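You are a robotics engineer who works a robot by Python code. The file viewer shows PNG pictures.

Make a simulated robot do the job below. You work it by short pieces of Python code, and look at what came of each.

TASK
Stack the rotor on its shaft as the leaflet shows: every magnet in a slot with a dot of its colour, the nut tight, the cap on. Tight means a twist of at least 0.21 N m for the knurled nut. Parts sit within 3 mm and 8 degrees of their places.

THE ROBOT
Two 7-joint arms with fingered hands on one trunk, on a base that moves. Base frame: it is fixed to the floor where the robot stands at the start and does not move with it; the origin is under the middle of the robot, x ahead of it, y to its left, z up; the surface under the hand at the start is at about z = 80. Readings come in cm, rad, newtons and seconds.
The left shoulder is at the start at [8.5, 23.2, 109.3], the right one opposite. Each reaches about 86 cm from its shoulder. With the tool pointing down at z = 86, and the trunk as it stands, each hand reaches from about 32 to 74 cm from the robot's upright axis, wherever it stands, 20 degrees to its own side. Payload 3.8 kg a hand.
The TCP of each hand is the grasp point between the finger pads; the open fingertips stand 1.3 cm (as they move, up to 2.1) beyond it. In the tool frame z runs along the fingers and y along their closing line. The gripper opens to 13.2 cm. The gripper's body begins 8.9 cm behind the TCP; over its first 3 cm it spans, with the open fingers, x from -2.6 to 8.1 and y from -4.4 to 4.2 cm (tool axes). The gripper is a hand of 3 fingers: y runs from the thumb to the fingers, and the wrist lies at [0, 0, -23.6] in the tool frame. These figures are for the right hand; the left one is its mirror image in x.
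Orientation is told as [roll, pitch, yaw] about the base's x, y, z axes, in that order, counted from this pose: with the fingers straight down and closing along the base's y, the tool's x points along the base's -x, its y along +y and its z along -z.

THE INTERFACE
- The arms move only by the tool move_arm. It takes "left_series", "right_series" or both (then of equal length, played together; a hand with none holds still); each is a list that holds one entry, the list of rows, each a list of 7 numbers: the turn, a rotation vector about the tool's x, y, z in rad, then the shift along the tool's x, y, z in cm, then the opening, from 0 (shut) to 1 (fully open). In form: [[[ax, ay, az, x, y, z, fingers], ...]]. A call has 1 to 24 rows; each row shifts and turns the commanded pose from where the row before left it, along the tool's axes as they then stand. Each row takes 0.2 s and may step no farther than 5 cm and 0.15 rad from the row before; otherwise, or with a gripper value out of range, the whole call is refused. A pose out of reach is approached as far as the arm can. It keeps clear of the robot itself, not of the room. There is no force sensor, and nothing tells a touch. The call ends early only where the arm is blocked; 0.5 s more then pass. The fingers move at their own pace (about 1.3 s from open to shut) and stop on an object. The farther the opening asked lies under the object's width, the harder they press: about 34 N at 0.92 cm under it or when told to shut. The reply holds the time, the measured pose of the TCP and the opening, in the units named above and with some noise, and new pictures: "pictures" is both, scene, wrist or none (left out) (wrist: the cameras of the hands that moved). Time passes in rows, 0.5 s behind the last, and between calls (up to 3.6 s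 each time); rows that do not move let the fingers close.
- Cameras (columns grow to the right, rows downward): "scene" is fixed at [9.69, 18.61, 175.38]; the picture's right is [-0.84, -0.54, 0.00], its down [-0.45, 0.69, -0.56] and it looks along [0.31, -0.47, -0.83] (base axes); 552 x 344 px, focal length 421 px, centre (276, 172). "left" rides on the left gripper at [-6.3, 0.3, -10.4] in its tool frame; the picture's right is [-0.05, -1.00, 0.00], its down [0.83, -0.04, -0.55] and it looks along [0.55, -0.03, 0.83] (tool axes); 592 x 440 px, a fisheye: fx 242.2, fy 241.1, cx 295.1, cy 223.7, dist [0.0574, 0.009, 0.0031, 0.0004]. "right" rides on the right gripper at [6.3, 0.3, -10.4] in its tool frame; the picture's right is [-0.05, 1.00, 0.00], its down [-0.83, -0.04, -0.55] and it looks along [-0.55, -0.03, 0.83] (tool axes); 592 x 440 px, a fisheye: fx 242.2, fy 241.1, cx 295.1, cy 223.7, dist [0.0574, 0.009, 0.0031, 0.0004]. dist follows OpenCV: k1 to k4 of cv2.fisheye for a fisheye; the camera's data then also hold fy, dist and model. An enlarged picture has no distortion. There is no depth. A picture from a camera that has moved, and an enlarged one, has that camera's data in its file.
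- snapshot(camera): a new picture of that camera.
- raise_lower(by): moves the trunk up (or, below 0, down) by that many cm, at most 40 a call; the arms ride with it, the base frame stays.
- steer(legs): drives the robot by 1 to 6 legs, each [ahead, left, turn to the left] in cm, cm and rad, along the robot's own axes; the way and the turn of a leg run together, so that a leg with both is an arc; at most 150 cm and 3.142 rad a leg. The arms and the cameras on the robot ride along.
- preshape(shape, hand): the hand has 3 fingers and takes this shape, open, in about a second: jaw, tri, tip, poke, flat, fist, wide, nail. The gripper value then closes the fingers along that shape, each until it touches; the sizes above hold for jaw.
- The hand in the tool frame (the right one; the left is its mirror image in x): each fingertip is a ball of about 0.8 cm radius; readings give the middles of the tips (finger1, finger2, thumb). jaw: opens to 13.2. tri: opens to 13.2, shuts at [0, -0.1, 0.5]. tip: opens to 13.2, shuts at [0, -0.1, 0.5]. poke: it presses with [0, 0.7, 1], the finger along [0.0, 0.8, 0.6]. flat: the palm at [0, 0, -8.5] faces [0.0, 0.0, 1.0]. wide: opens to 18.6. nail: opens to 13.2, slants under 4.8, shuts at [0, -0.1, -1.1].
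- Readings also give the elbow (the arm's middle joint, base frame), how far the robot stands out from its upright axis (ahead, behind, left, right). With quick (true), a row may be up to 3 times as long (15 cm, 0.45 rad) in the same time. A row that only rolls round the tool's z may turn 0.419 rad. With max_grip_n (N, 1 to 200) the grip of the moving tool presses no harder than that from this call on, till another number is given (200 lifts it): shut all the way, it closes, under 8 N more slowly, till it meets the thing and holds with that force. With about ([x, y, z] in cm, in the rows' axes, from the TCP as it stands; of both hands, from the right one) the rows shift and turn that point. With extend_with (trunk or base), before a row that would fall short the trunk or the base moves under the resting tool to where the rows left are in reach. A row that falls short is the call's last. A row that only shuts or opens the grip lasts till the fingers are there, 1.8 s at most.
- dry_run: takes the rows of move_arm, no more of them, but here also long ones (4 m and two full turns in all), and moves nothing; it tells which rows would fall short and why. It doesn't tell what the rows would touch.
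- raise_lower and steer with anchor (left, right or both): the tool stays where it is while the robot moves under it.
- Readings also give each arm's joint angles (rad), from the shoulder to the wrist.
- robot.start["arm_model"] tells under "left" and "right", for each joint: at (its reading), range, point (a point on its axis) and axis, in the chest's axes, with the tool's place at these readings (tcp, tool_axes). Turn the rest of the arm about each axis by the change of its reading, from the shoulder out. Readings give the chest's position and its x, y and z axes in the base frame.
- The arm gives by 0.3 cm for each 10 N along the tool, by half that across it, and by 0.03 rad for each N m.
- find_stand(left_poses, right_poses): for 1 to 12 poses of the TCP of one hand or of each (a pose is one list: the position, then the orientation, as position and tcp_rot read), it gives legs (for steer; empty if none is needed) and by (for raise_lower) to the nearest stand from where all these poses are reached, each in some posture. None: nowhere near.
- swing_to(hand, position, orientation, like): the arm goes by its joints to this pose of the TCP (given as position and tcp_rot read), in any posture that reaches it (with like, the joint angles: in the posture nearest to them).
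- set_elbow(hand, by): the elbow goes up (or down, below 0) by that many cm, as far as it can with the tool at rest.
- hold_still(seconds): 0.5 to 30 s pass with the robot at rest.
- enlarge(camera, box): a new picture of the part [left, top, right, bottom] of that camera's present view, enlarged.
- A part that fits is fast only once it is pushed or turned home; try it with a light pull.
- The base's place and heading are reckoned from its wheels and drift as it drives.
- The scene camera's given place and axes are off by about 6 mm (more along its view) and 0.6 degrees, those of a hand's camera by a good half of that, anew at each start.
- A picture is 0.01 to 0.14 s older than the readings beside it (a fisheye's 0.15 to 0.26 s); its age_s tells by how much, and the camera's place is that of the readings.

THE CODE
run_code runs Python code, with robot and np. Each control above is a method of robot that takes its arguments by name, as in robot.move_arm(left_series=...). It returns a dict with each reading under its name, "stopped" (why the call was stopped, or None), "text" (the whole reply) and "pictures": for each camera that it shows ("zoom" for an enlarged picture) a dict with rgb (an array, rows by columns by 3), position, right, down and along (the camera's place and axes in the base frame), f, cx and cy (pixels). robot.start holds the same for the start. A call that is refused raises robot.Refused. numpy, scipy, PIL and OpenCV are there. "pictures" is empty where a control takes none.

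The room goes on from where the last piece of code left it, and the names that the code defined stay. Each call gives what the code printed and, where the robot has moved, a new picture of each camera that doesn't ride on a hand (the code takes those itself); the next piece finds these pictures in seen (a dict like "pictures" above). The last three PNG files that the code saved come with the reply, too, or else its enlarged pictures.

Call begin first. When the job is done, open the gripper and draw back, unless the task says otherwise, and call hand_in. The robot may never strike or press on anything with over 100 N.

Request:
begin()

```text
The code runs in /workdir/runs/start0.
t: 0.0
left_position: [36.86, -5.02, 116.32]
left_tcp_rot: [-0.001, 0.0, 0.001]
left_width: 13.19
left_shape: jaw
left_fingertips: [[-1.18, 7.45, 0.57], [1.25, 7.38, 0.46], [0.03, -7.52, 0.46]]
left_joint angles: [2.58, 0.614, -1.079, 1.447, -1.005, 1.948, 0.03]
left_elbow: [35.21, 22.36, 127.5]
right_position: [29.07, -32.98, 120.13]
right_tcp_rot: [0.002, -0.002, -0.001]
right_width: 13.18
right_shape: jaw
right_fingertips: [[1.22, 7.43, 0.48], [-1.14, 7.36, 0.56], [-0.01, -7.46, 0.41]]
right_joint angles: [0.892, 2.358, 0.304, 1.772, -0.606, 2.004, 2.215]
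right_elbow: [7.22, -47.54, 128.91]
trunk travel left (down, up): [-37.5, 10.7]
robot x, y, heading: [0.08, -0.14, -0.004]
stands out: [45.6, 28.0, 30.1, 55.3]
chest position: [4.1, -0.09, 107.35]
chest axes: [[0.8929, 0.0, -0.4503], [0.0, 1.0, 0.0], [0.4503, 0.0, 0.8929]]
at 0 s; pictures: scene
```

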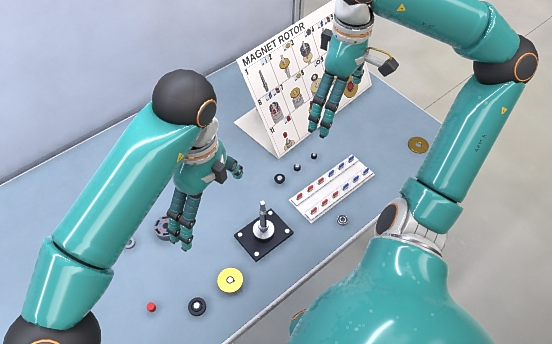

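```python
import os, json
from PIL import Image
print(robot.start.keys())
print(robot.start['arm_model'])
def save(p, name):
    Image.fromarray(np.asarray(p['rgb']).astype(np.uint8)).save(name)
r=robot.enlarge(camera='scene', box=[230,0,390,160])
print(r['text'])
z=r['pictures']['zoom']; print({k:v for k,v in z.items() if k!='rgb'}, z['rgb'].shape)
save(z,'z.png')
for c in ['left','right']:
    r=robot.snapshot(camera=c)
    p=r['pictures'][c]; print({k:v for k,v in p.items() if k!='rgb'})
    save(p,c+'.png')
```

```text
dict_keys(['stopped', 'text', 't', 'left_position', 'left_tcp_rot', 'left_width', 'left_shape', 'left_fingertips', 'left_joint angles', 'left_elbow', 'right_position', 'right_tcp_rot', 'right_width', 'right_shape', 'right_fingertips', 'right_joint angles', 'right_elbow', 'trunk travel left (down, up)', 'robot x, y, heading', 'stands out', 'chest position', 'chest axes', 'pictures', 'arm_model'])
{'left': {'at': [2.57995, 0.61436, -1.07826, 1.4474, -1.00514, 1.94814, 0.02985], 'range': [[-1.15192, 2.96706], [-0.40143, 2.56563], [-2.56563, 2.56563], [0.03491, 2.51327], [-2.86234, 2.86234], [-2.00713, 2.00713], [-3.00197, 3.00197]], 'point': [[2.0, 17.39, 0.0], [3.09, 23.18, 3.6], [7.99, 23.73, 11.92], [18.66, 22.24, 31.97], [18.42, 13.91, 37.44], [14.56, -4.89, 43.86], [17.04, -4.89, 38.95]], 'axis': [[0.0, -0.9553, -0.2955], [-0.8464, -0.1574, 0.5088], [-0.5065, -0.0575, -0.8603], [0.8236, -0.3275, -0.463], [0.1908, 0.9288, -0.3176], [0.8923, -0.0293, 0.4505], [-0.4507, 0.001, 0.8927]], 'slides': [False, False, False, False, False, False, False], 'tcp': [25.21, -4.91, 22.77], 'tool_axes': [[-0.8927, -0.0005, -0.4507], [0.0, 1.0, -0.0012], [0.4507, -0.001, -0.8927]]}, 'right': {'at': [0.89221, 2.35724, 0.30316, 1.77203, -0.60528, 2.00364, 2.21535], 'range':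 [[-1.15192, 2.96706], [-0.40143, 2.56563], [-2.56563, 2.56563], [0.03491, 2.51327], [-2.86234, 2.86234], [-2.00713, 2.00713], [-3.00197, 3.00197]], 'point': [[2.0, -17.39, 0.0], [3.59, -24.07, 0.73], [0.07, -31.4, 5.96], [-6.98, -47.31, 20.63], [-3.44, -44.08, 29.37], [5.84, -33.04, 43.58], [8.32, -33.04, 38.67]], 'axis': [[0.0, -0.9553, 0.2955], [-0.6277, -0.23, -0.7437], [-0.3639, -0.7578, 0.5416], [-0.8442, 0.5141, 0.152], [0.4584, 0.5452, 0.7018], [-0.5361, 0.7995, -0.271], [0.4512, 0.0, -0.8924]], 'slides': [False, False, False, False, False, False, False], 'tcp': [16.5, -33.04, 22.48], 'tool_axes': [[-0.8924, 0.0002, -0.4512], [0.0001, 1.0, 0.0001], [0.4512, 0.0, -0.8924]]}}
2.15 times; it has an f, cx and cy of its own
{'position': array([  9.69,  18.61, 175.38]), 'right': array([-0.8407, -0.5415,  0.    ]), 'down': array([-0.447 ,  0.6941, -0.5642]), 'along': array([ 0.3055, -0.4744, -0.8256]), 'f': 905.3, 'cx': 202.9, 'cy': 369.8, 'age_s': 0.059} (344, 552, 3)
{'position': array([ 43.27,  -4.5 , 126.79]), 'right': array([ 5.130e-02, -9.987e-01,  5.000e-04]), 'down': array([-0.8311, -0.0424,  0.5545]), 'along': array([-0.5537, -0.0288, -0.8322]), 'f': 242.2, 'cx': 295.1, 'cy': 223.7, 'fy': 241.1, 'dist': array([0.0574, 0.009 , 0.0031, 0.0004]), 'model': 'fisheye', 'age_s': 0.232}
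{'position': array([ 22.63, -32.81, 130.36]), 'right': array([ 5.310e-02,  9.985e-01, -1.000e-04]), 'down': array([ 0.8302, -0.0442,  0.5558]), 'along': array([ 0.555 , -0.0296, -0.8313]), 'f': 242.2, 'cx': 295.1, 'cy': 223.7, 'fy': 241.1, 'dist': array([0.0574, 0.009 , 0.0031, 0.0004]), 'model': 'fisheye', 'age_s': 0.189}
at 0 s; pictures: z.png, left.png, right.png
```

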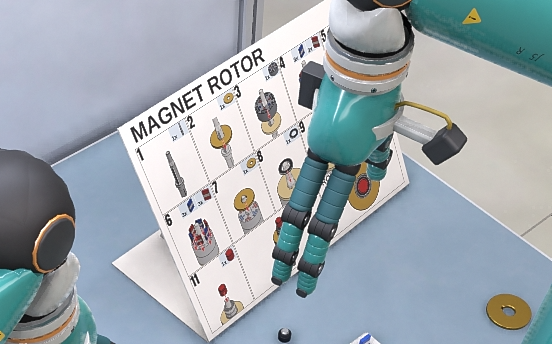

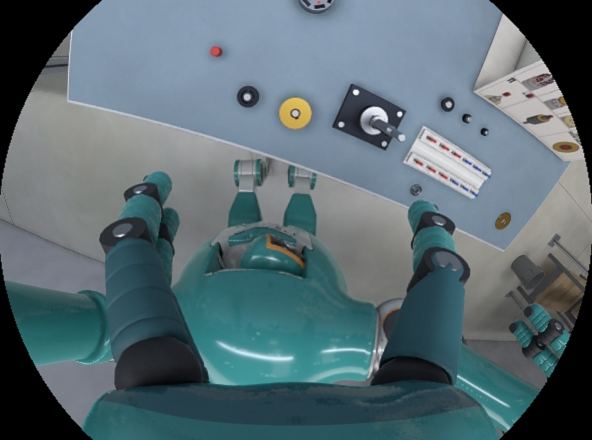

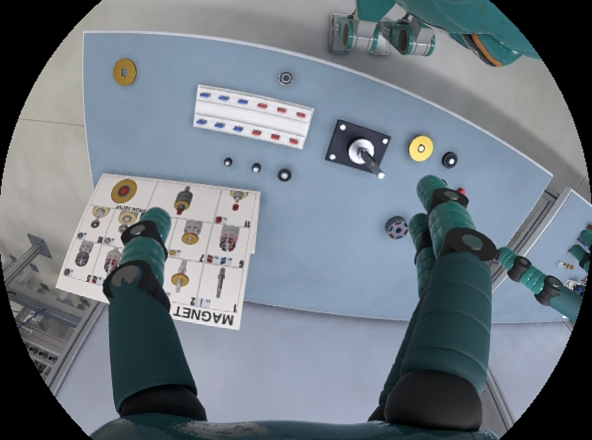

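```python
from scipy.spatial.transform import Rotation as Rot
import cv2
R0=np.diag([-1.,1,-1])
def rpy2R(rpy): return Rot.from_euler('xyz',rpy).as_matrix()@R0
def R2rpy(R): return Rot.from_matrix(R@R0).as_euler('xyz')
def zoom(cam,box,name=None,rot=0,scale=1):
    r=robot.enlarge(camera=cam,box=[int(b) for b in box]); z=r['pictures']['zoom']
    if name:
        im=Image.fromarray(np.asarray(z['rgb']).astype(np.uint8))
        if rot: im=im.rotate(rot,expand=True)
        if scale!=1: im=im.resize((int(im.width*scale),int(im.height*scale)),Image.LANCZOS)
        im.save(name)
    return z
z1=zoom('right',[50,165,270,335],'a.png',180,2)
z2=zoom('right',[185,60,335,190],'b.png',0,2)
z3=zoom('right',[320,110,480,250],'c.png',0,2)
print({k:v for k,v in z1.items() if k!='rgb'}, z1['rgb'].shape)
```

```text
{'position': array([ 22.63, -32.81, 130.36]), 'right': array([ 5.310e-02,  9.985e-01, -1.000e-04]), 'down': array([ 0.8302, -0.0442,  0.5558]), 'along': array([ 0.555 , -0.0296, -0.8313]), 'f': 415.8, 'cx': 635.2, 'cy': 222.9, 'age_s': 0.189} (592, 592, 3)
at 0 s; pictures: a.png, b.png, c.png
```

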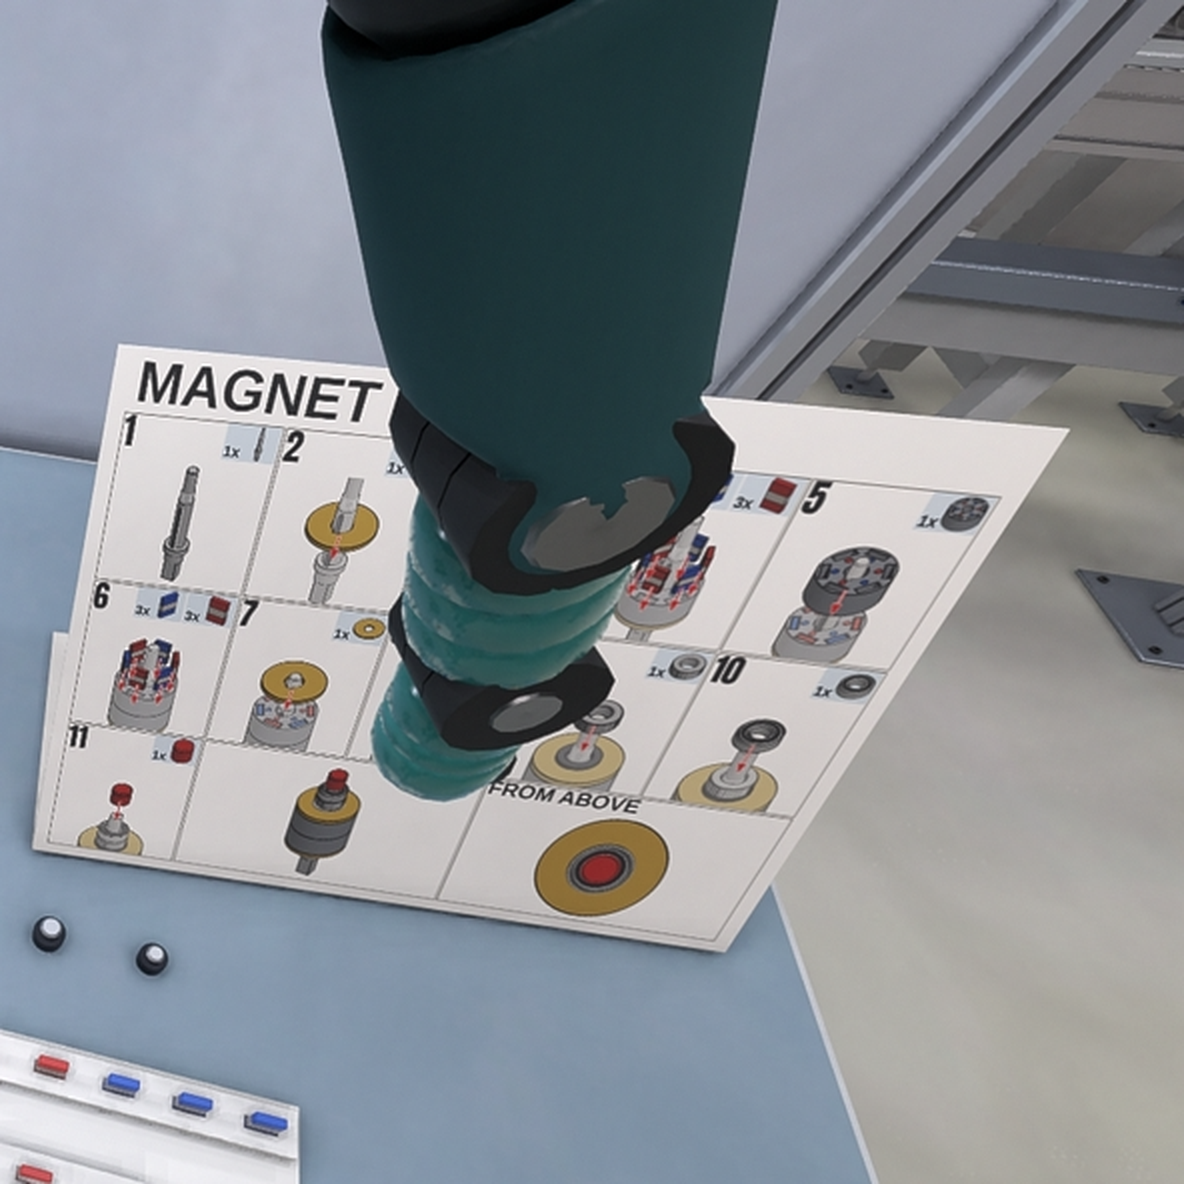

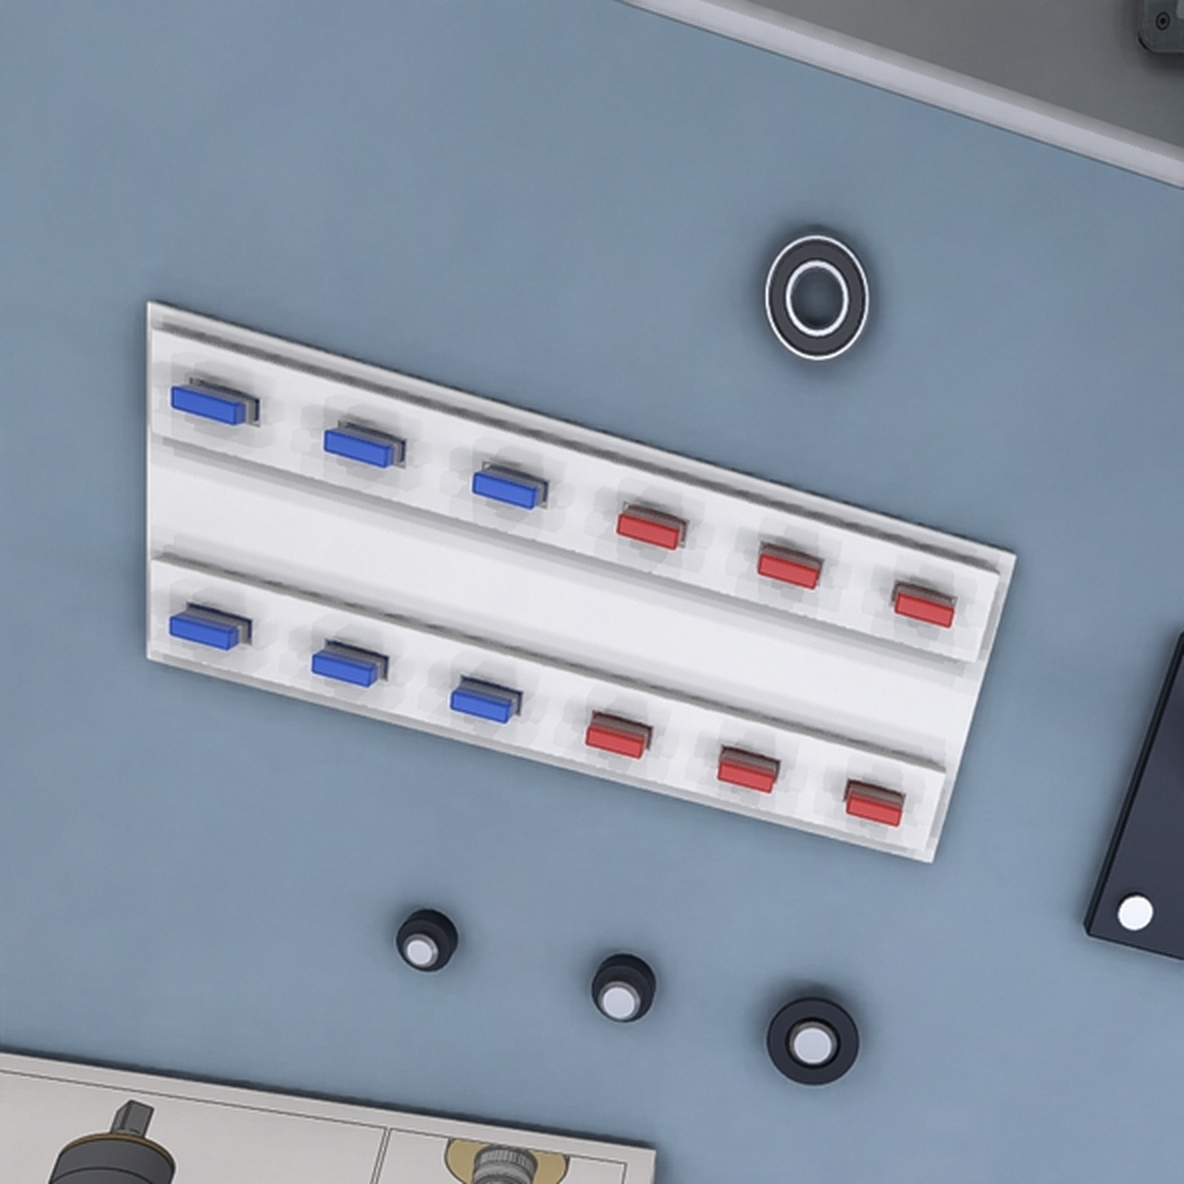

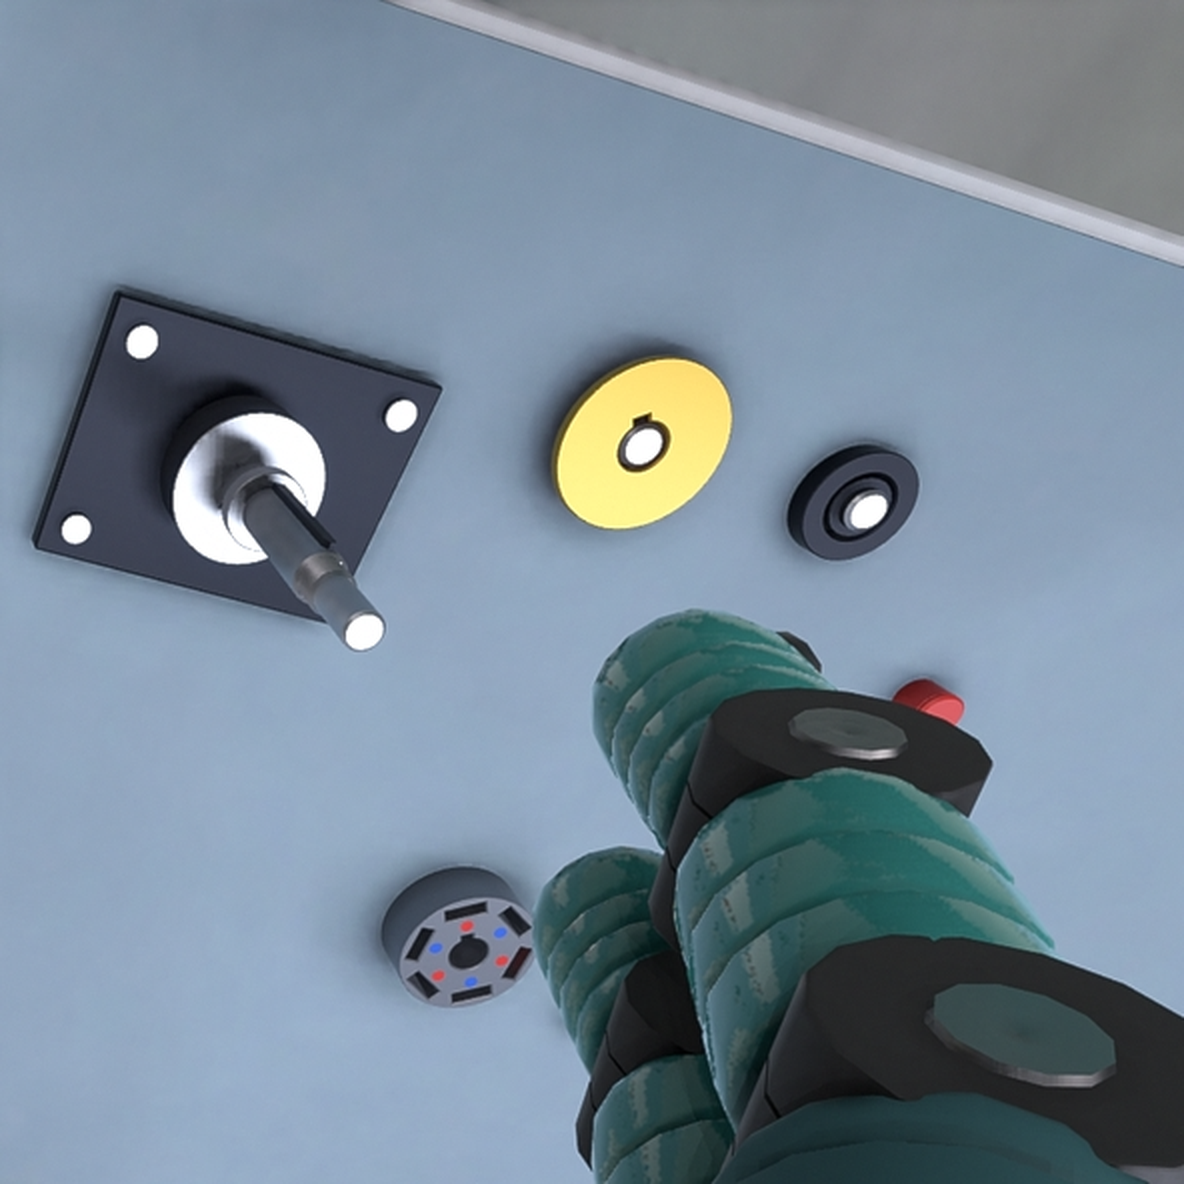

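```python
def ray(p,u,v):
    if p.get('model')=='fisheye':
        K=np.array([[p['f'],0,p['cx']],[0,p['fy'],p['cy']],[0,0,1.]])
        xy=cv2.fisheye.undistortPoints(np.array([[[u,v]]],float),K,np.array(p['dist'],float))[0,0]
    else:
        xy=np.array([(u-p['cx'])/p['f'],(v-p['cy'])/p['f']])
    d=xy[0]*np.array(p['right'])+xy[1]*np.array(p['down'])+np.array(p['along'])
    return np.array(p['position'],float), d/np.linalg.norm(d)
def onz(p,u,v,z):
    o,d=ray(p,u,v); return o+d*(z-o[2])/d[2]
def proj(p,X):
    X=np.atleast_2d(np.array(X,float))-np.array(p['position'])
    M=np.array([p['right'],p['down'],p['along']])
    c=np.linalg.solve(M.T,X.T).T
    if p.get('model')=='fisheye':
        r=np.hypot(c[:,0],c[:,1]); th=np.arctan2(r,c[:,2]); k=p['dist']
        td=th*(1+k[0]*th**2+k[1]*th**4+k[2]*th**6+k[3]*th**8)
        s=td/np.maximum(r,1e-9)
        uv=np.stack([p['f']*c[:,0]*s+p['cx'],p['fy']*c[:,1]*s+p['cy']],1)
    else:
        uv=np.stack([p['f']*c[:,0]/c[:,2]+p['cx'],p['f']*c[:,1]/c[:,2]+p['cy']],1)
    return uv if len(uv)>1 else uv[0]
def tri(rays):
    A=np.zeros((3,3));b=np.zeros(3)
    for o,d in rays:
        M=np.eye(3)-np.outer(d,d);A+=M;b+=M@o
    X=np.linalg.solve(A,b)
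    return X,[round(float(np.linalg.norm(np.cross(X-o,d))),3) for o,d in rays]
np.set_printoptions(precision=3,suppress=True,linewidth=150)
S=robot.start['pictures']['scene']
for n,(u,v) in dict(leafBL=(279,158),leafBR=(372,85),brass=(417,144),bearing=(342,220),stand=(263,234),yellow=(230,282),blk=(197,308),cap=(151,308),core=(165,230),nut=(131,243),p1=(280,180),p2=(297,169),p3=(314,158),tr1=(289,200),tr2=(353,155),tr3=(375,176),tr4=(311,223)).items():
    print(n,onz(S,u,v,80))
z1=zoom('scene',[100,170,260,330],'a.png',0,2)
z1=zoom('left',[200,0,380,140],'b.png',0,2)
z1=zoom('right',[480,190,592,320],'c.png',0,1.5)
```

```text
leafBL [ 46.853 -40.655  80.   ]
leafBR [ 37.427 -81.104  80.   ]
brass [ 16.192 -66.335  80.   ]
bearing [ 22.85  -32.852  80.   ]
stand [ 37.573 -18.704  80.   ]
yellow [37.194 -4.322 80.   ]
blk [39.866  4.542 80.   ]
cap [48.558 10.141 80.   ]
core [58.846 -6.316 80.   ]
nut [63.518  0.905 80.   ]
p1 [ 42.652 -34.577  80.   ]
p2 [ 40.659 -40.174  80.   ]
p3 [ 38.593 -45.975  80.   ]
tr1 [ 37.297 -30.562  80.   ]
tr2 [ 29.866 -52.844  80.   ]
tr3 [ 21.582 -49.699  80.   ]
tr4 [ 29.054 -27.84   80.   ]
at 0 s; pictures: a.png, b.png, c.png
```

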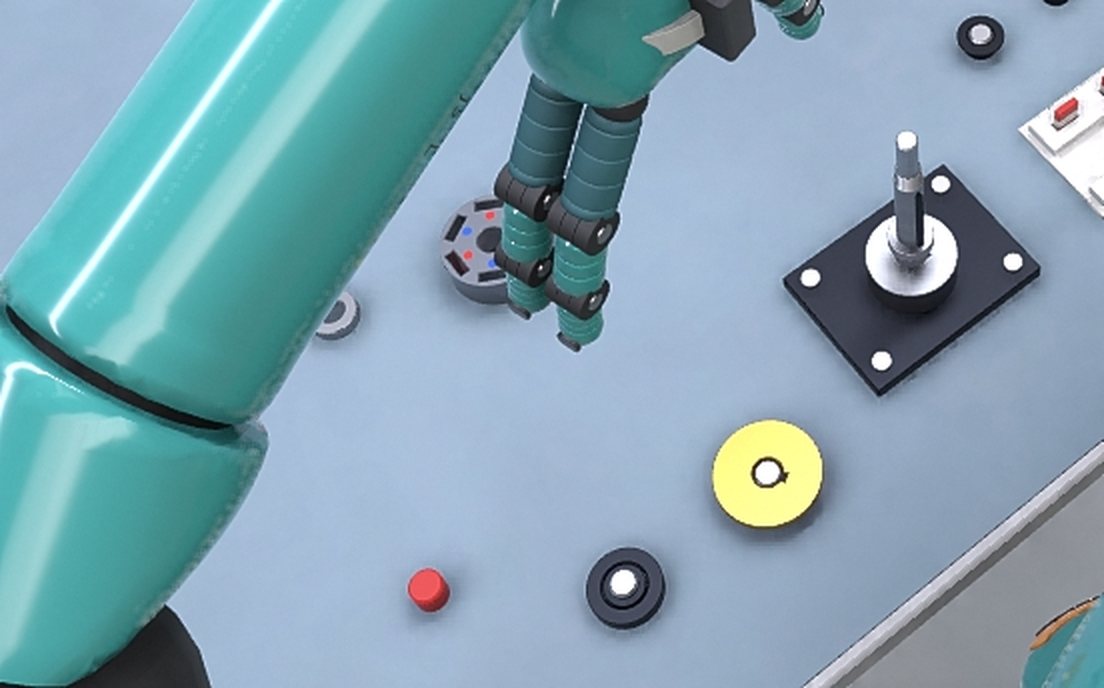

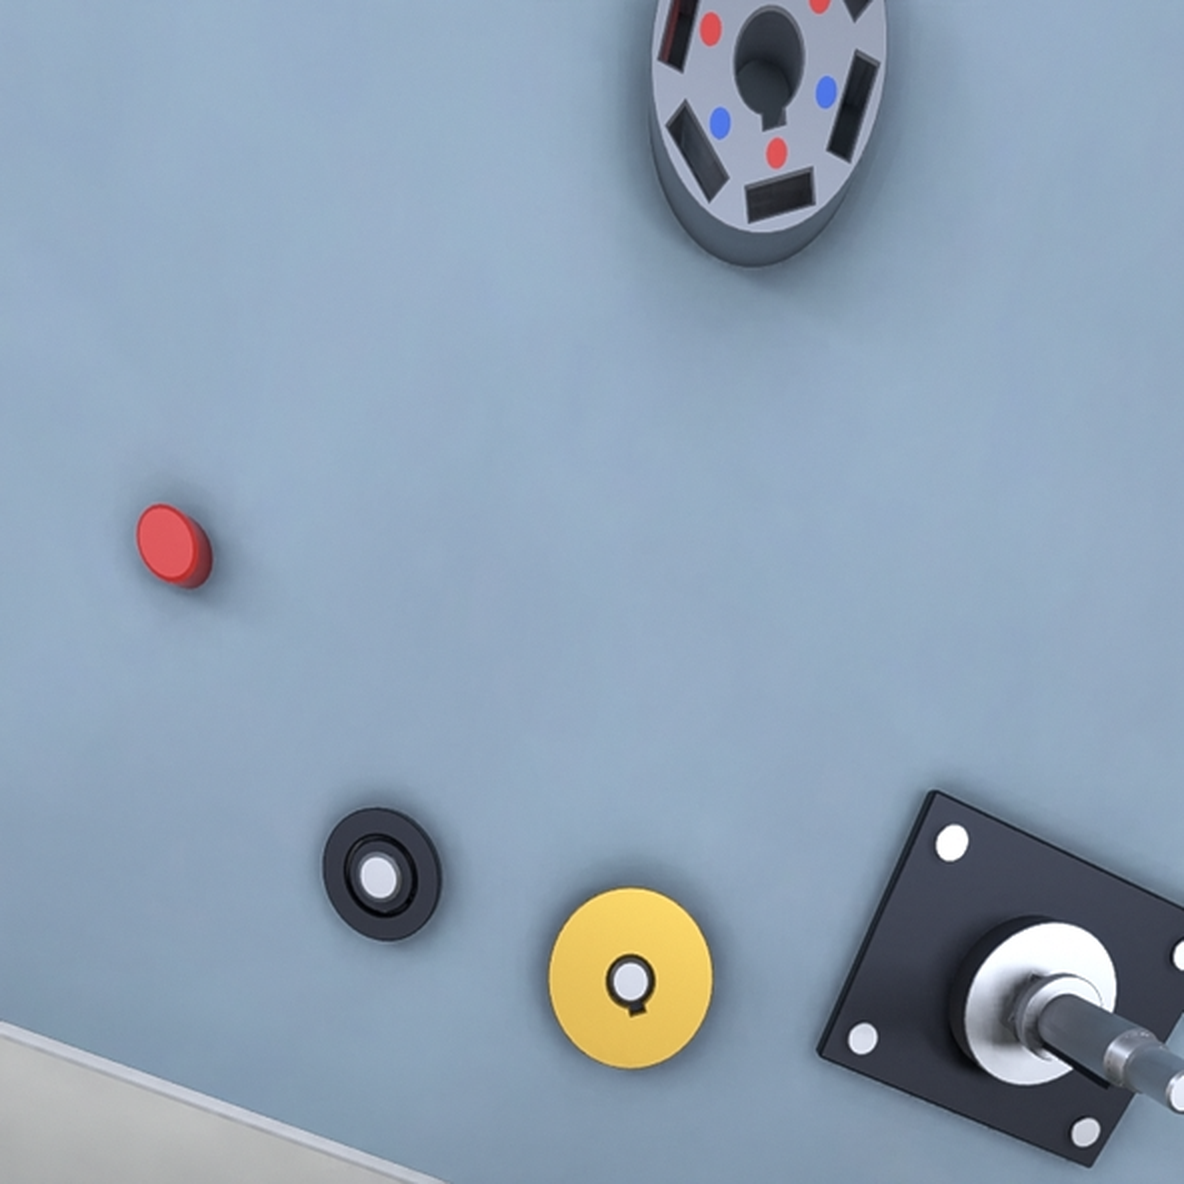

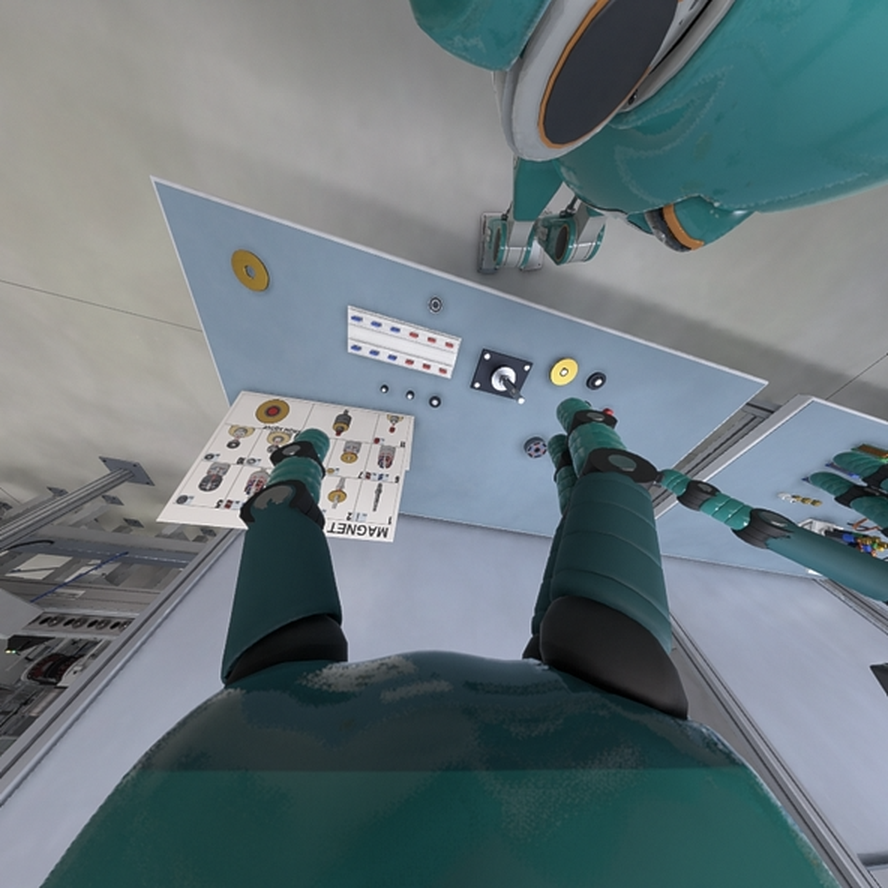

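```python
ST={'last':robot.start}
CMD={}
GR={'left':1.0,'right':1.0}
def meas(h,r=None):
    r=r or ST['last']
    return np.array(r[h+'_position'],float), rpy2R(r[h+'_tcp_rot'])
def sync(h):
    CMD[h]=meas(h)
sync('left');sync('right')
def note(r):
    if 'left_position' in r: ST['last']=r
    return r
def rows_to(p0,Ra,p1,Rb,g,step=4.0,astep=0.13,n=None):
    rv=Rot.from_matrix(Ra.T@Rb).as_rotvec()
    N=max(1,int(np.ceil(np.linalg.norm(p1-p0)/step-1e-9)),int(np.ceil(np.linalg.norm(rv)/astep-1e-9)))
    if n: N=max(N,n)
    rows=[];R=Ra.copy()
    for i in range(N):
        rows.append([*(rv/N),*(R.T@(p1-p0)/N),g])
        R=R@Rot.from_rotvec(rv/N).as_matrix()
    return [[float(x) for x in r] for r in rows]
def show(h,r=None):
    r=r or ST['last']
    print(h,'t',r['t'],'pos',r[h+'_position'],'rot',r[h+'_tcp_rot'],'w',r[h+'_width'],'stop',r['stopped'])
def play(h,rows,**kw):
    for i in range(0,len(rows),24):
        r=note(robot.move_arm(**{h+'_series':[rows[i:i+24]]},**kw))
        if r['stopped']:
            print('STOPPED',r['stopped']); print(r['text'][:1500]); sync(h); return r,False
    return r,True
def goto(h,p=None,R=None,g=None,step=4.0,astep=0.13,n=None,quiet=False,**kw):
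    p0,Ra=CMD[h]
    p=p0 if p is None else np.array(p,float)
    if R is None: R=Ra
    elif np.shape(R)==(3,): R=rpy2R(R)
    if g is not None: GR[h]=float(g)
    r,ok=play(h,rows_to(p0,Ra,p,R,GR[h],step,astep,n),**kw)
    if ok: CMD[h]=(p.copy(),R.copy())
    if not quiet:
        show(h)
    pm,Rm=meas(h)
    e=pm-p; ea=Rot.from_matrix(Rm@R.T).as_rotvec()
    if not quiet: print('   err',e,ea)
    return r
def dry(h,p,R):
    if np.shape(R)==(3,): R=rpy2R(R)
    p0,Ra=CMD[h]
    rows=rows_to(p0,Ra,np.array(p,float),R,GR[h],1e3,1e3,n=10)
    r=robot.dry_run(**{h+'_series':[rows]}); return r['text']
def snap(c,name=None,scale=1,rot=0):
    r=robot.snapshot(camera=c); p=r['pictures'][c]
    if name:
        im=Image.fromarray(np.asarray(p['rgb']).astype(np.uint8))
        if rot: im=im.rotate(rot,expand=True)
        if scale!=1: im=im.resize((int(im.width*scale),int(im.height*scale)),Image.LANCZOS)
        im.save(name)
    return p
print(dry('right',[27,-50,112],[0,-0.1,-0.3]))
print(dry('left',[45,20,116],[0,0,0]))
```

```text
every row is in reach
right fingertips at the last pose, as now bent (base frame): [[28.0, -42.7, 111.4], [30.3, -43.4, 111.6], [24.7, -57.2, 111.6]]
every row is in reach
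left fingertips at the last pose, as now bent (base frame): [[46.3, 27.5, 115.6], [43.9, 27.5, 115.6], [45.0, 12.6, 115.7]]
at 0 s; pictures: scene
```

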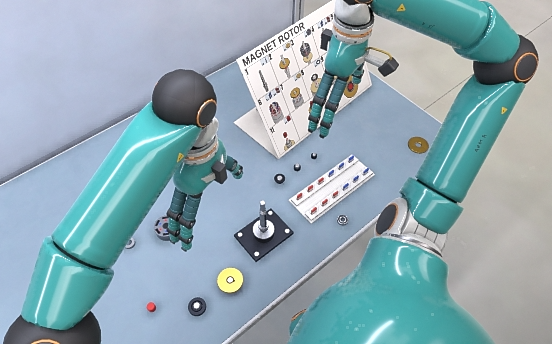

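```python
goto('left',[45,22,116],[0,0,0])
goto('right',[25,-56,112],[0,-0.25,-0.23])
p=snap('right','a.png',2,180)
p=snap('left','b.png',2)
```

```text
left t 2.1 pos [44.95, 22.27, 115.83] rot [-0.003, 0.0, 0.001] w 13.19 stop None
   err [-0.05  0.27 -0.17] [-0.003 -0.     0.001]
right t 4.0 pos [24.83, -56.13, 111.76] rot [0.002, -0.247, -0.23] w 13.18 stop None
   err [-0.17 -0.13 -0.24] [0.003 0.002 0.   ]
at 4 s; pictures: scene, a.png, b.png
```

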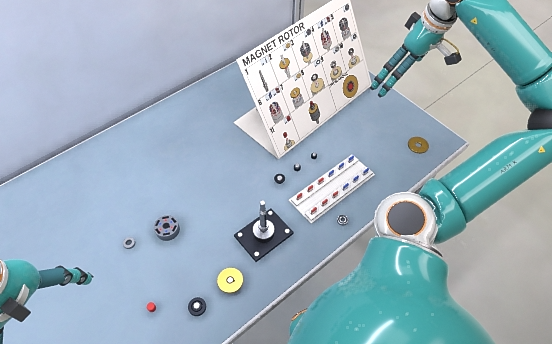

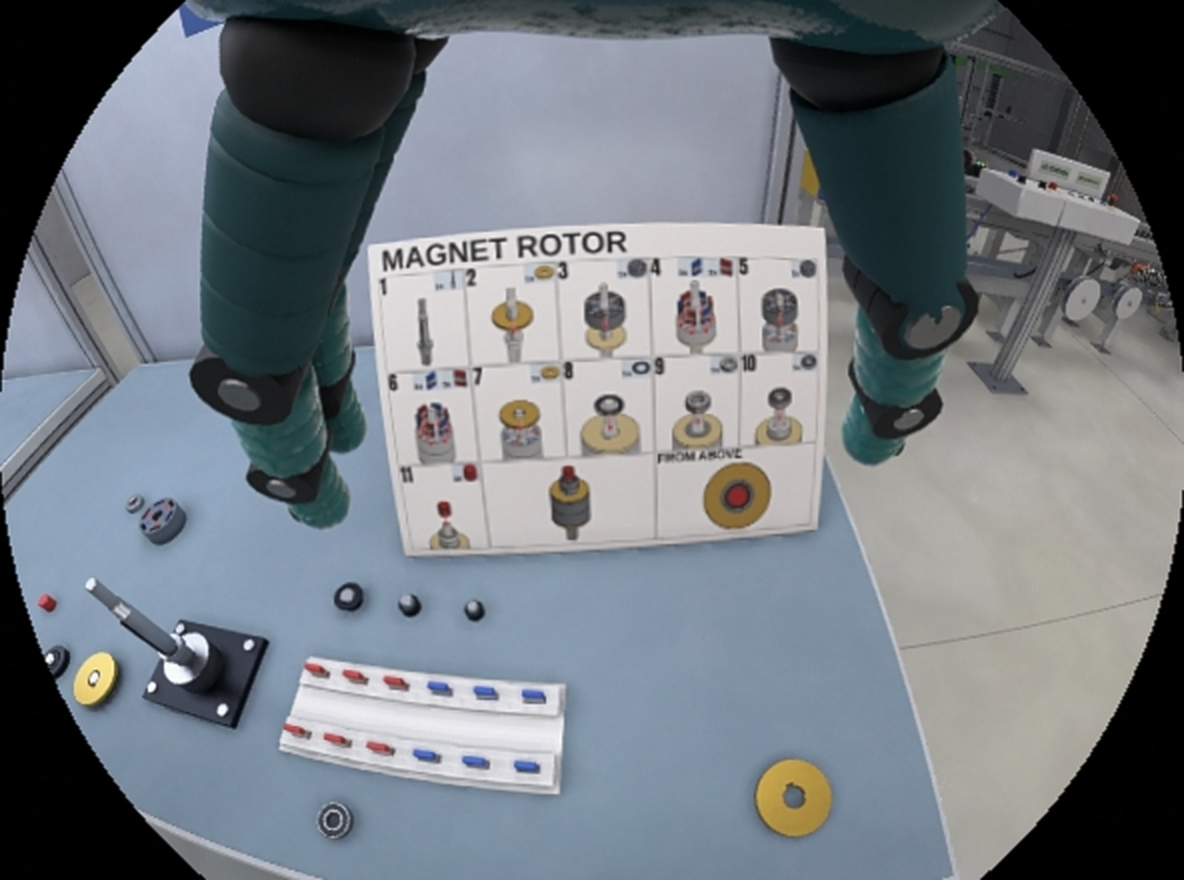

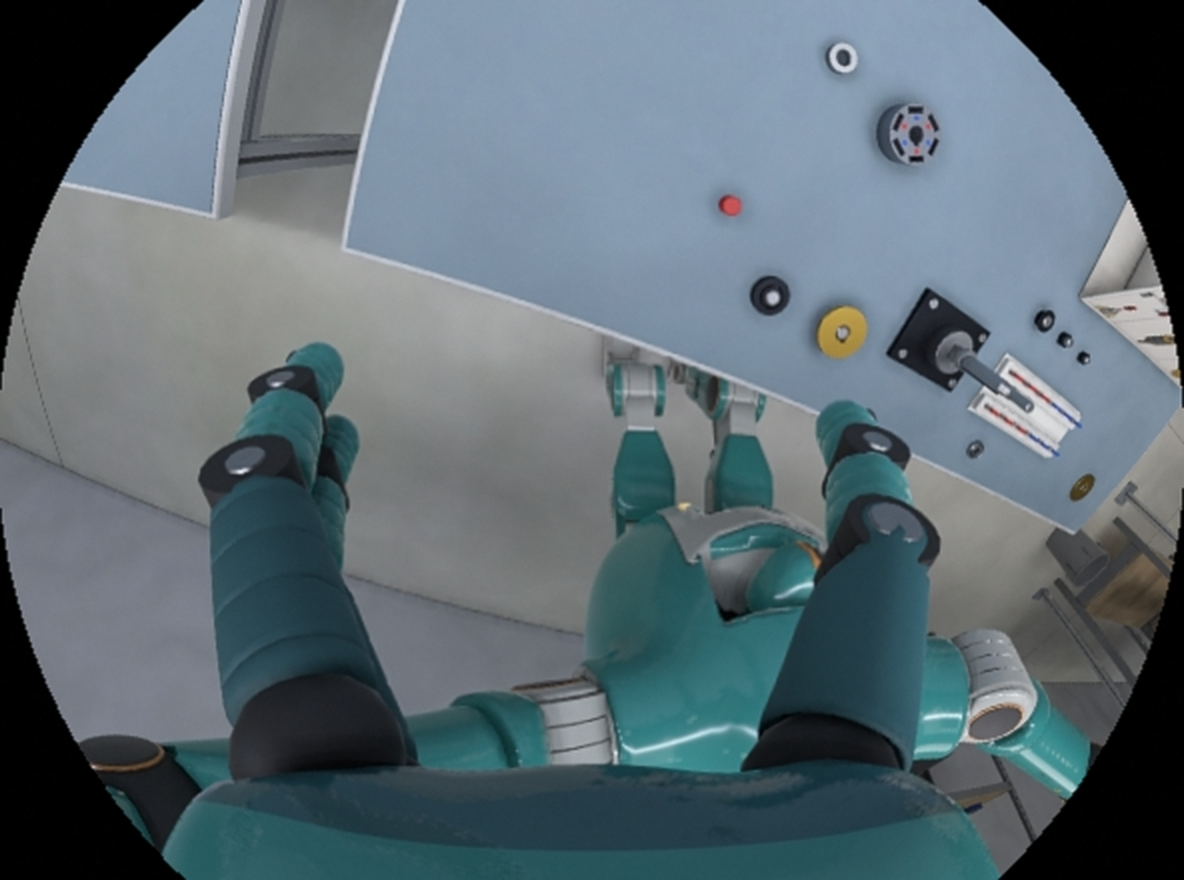

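```python
z=zoom('right',[295,205,405,315],'a.png',180,2)
z=zoom('right',[178,205,298,325],'b.png',180,2)
z=zoom('right',[240,155,400,265],'c.png',180,2)
```

```text
at 4 s; pictures: a.png, b.png, c.png
```

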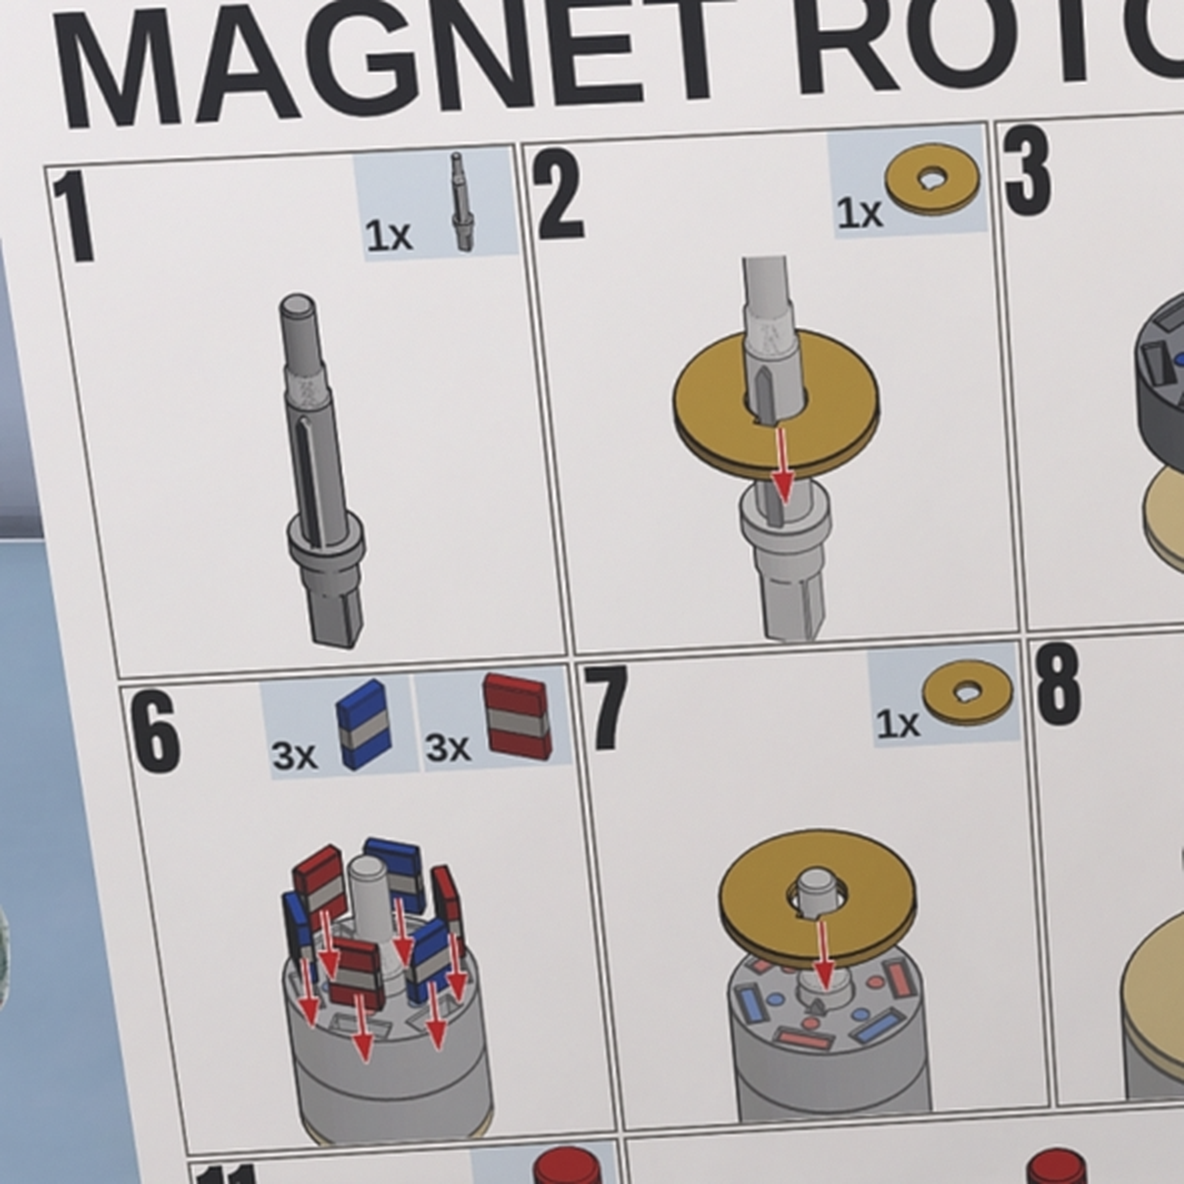

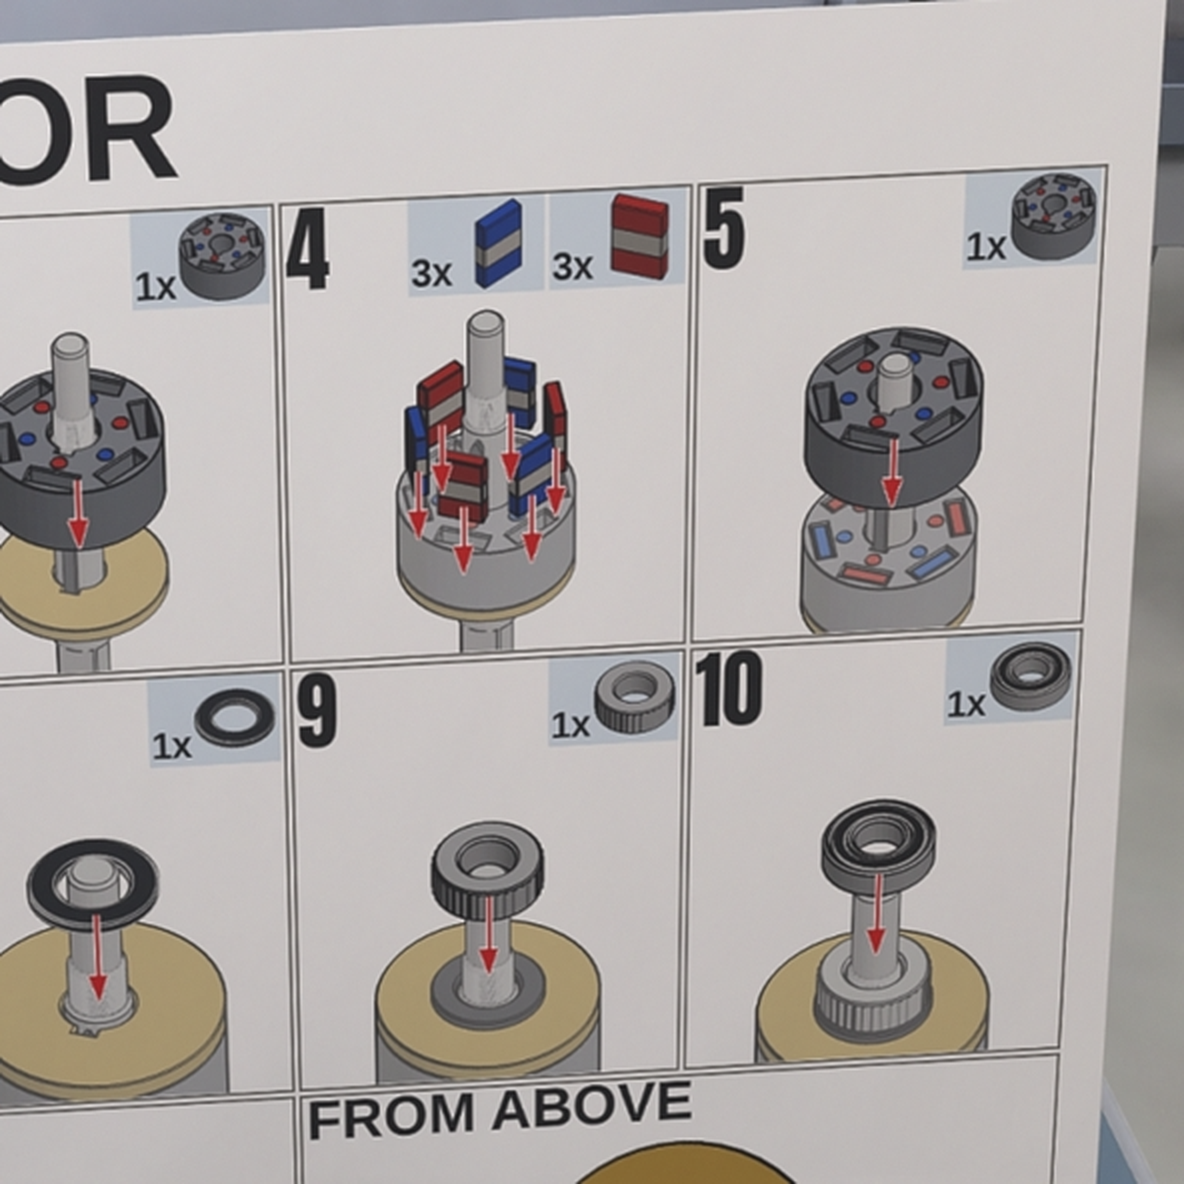

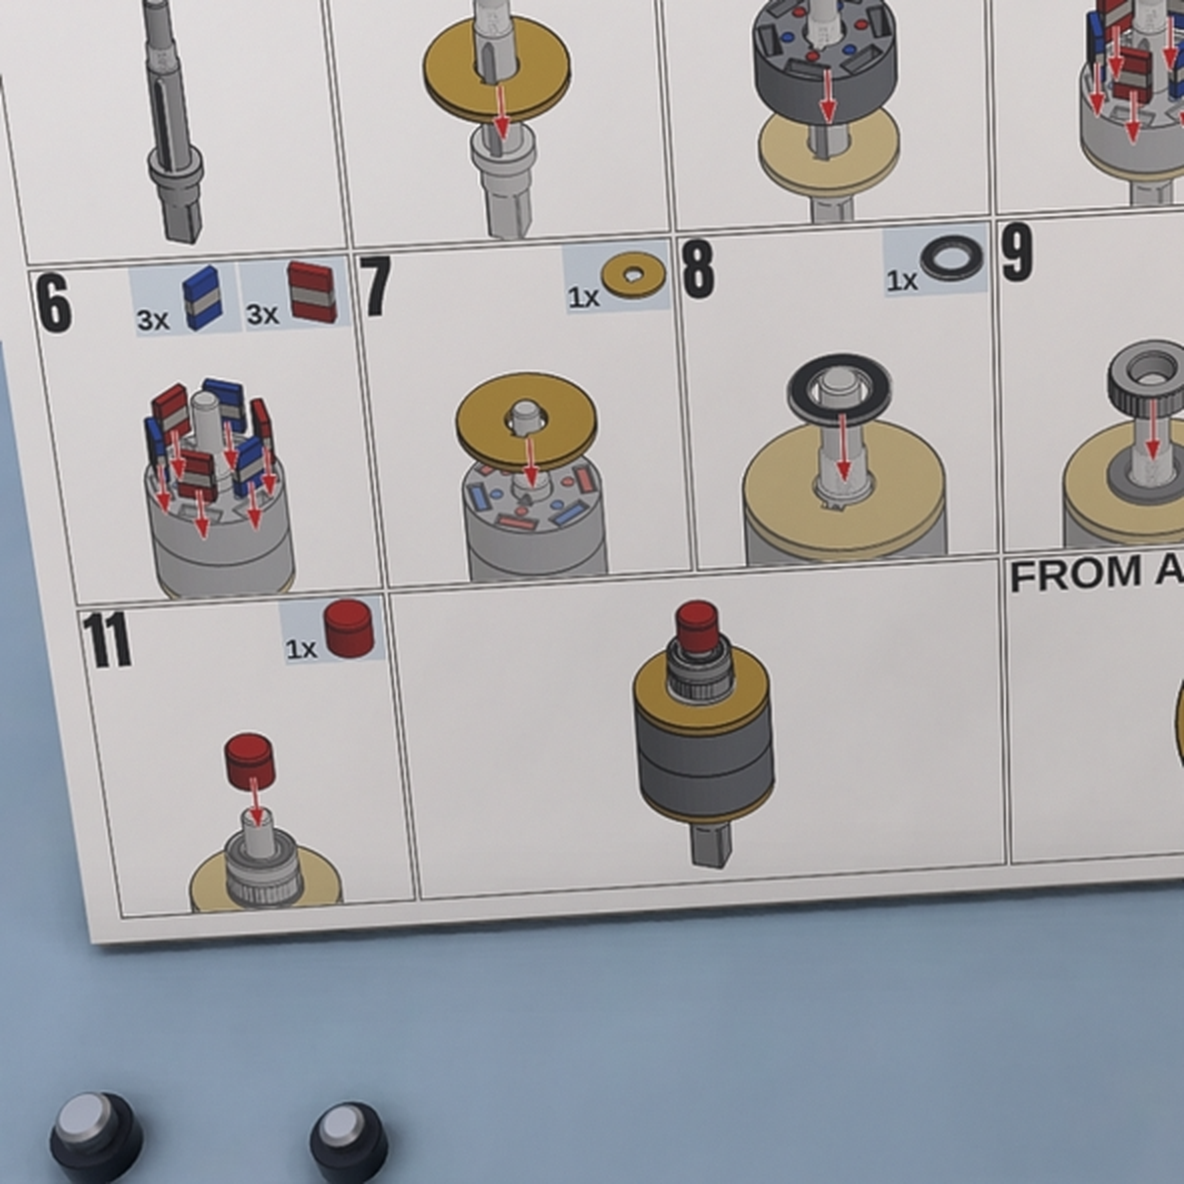

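```python
goto('right',[28,-50,122],[0,-0.1,-0.23])
print(dry('right',[58,-30,122],[0,0.0,-0.9]))
print(dry('left',[65,22,120],[0,-0.5,0]))
z=zoom('scene',[0,100,276,344],'a.png',0,2)
z=zoom('scene',[220,0,496,244],'b.png',0,2)
```

```text
right t 5.2 pos [28.02, -49.88, 122.08] rot [0.001, -0.1, -0.229] w 13.18 stop None
   err [0.02 0.12 0.08] [ 0.001 -0.     0.001]
right hand would fall short: row 7, 8, 9, 10 (row 7: joint 2, 6 at its end (1 is at the shoulder); short by 1.7 cm and 0.035 rad; another posture of the arm reaches the last pose; with extend_with the robot looks for a place from which the rows are in reach)
right fingertips at the last pose, as now bent (base frame): [[63.0, -24.5, 121.4], [64.4, -26.4, 121.4], [52.0, -34.7, 121.5]]
every row is in reach
left fingertips at the last pose, as now bent (base frame): [[66.3, 29.5, 120.2], [64.2, 29.5, 119.1], [65.2, 14.6, 119.7]]
at 5 s; pictures: scene, a.png, b.png
```

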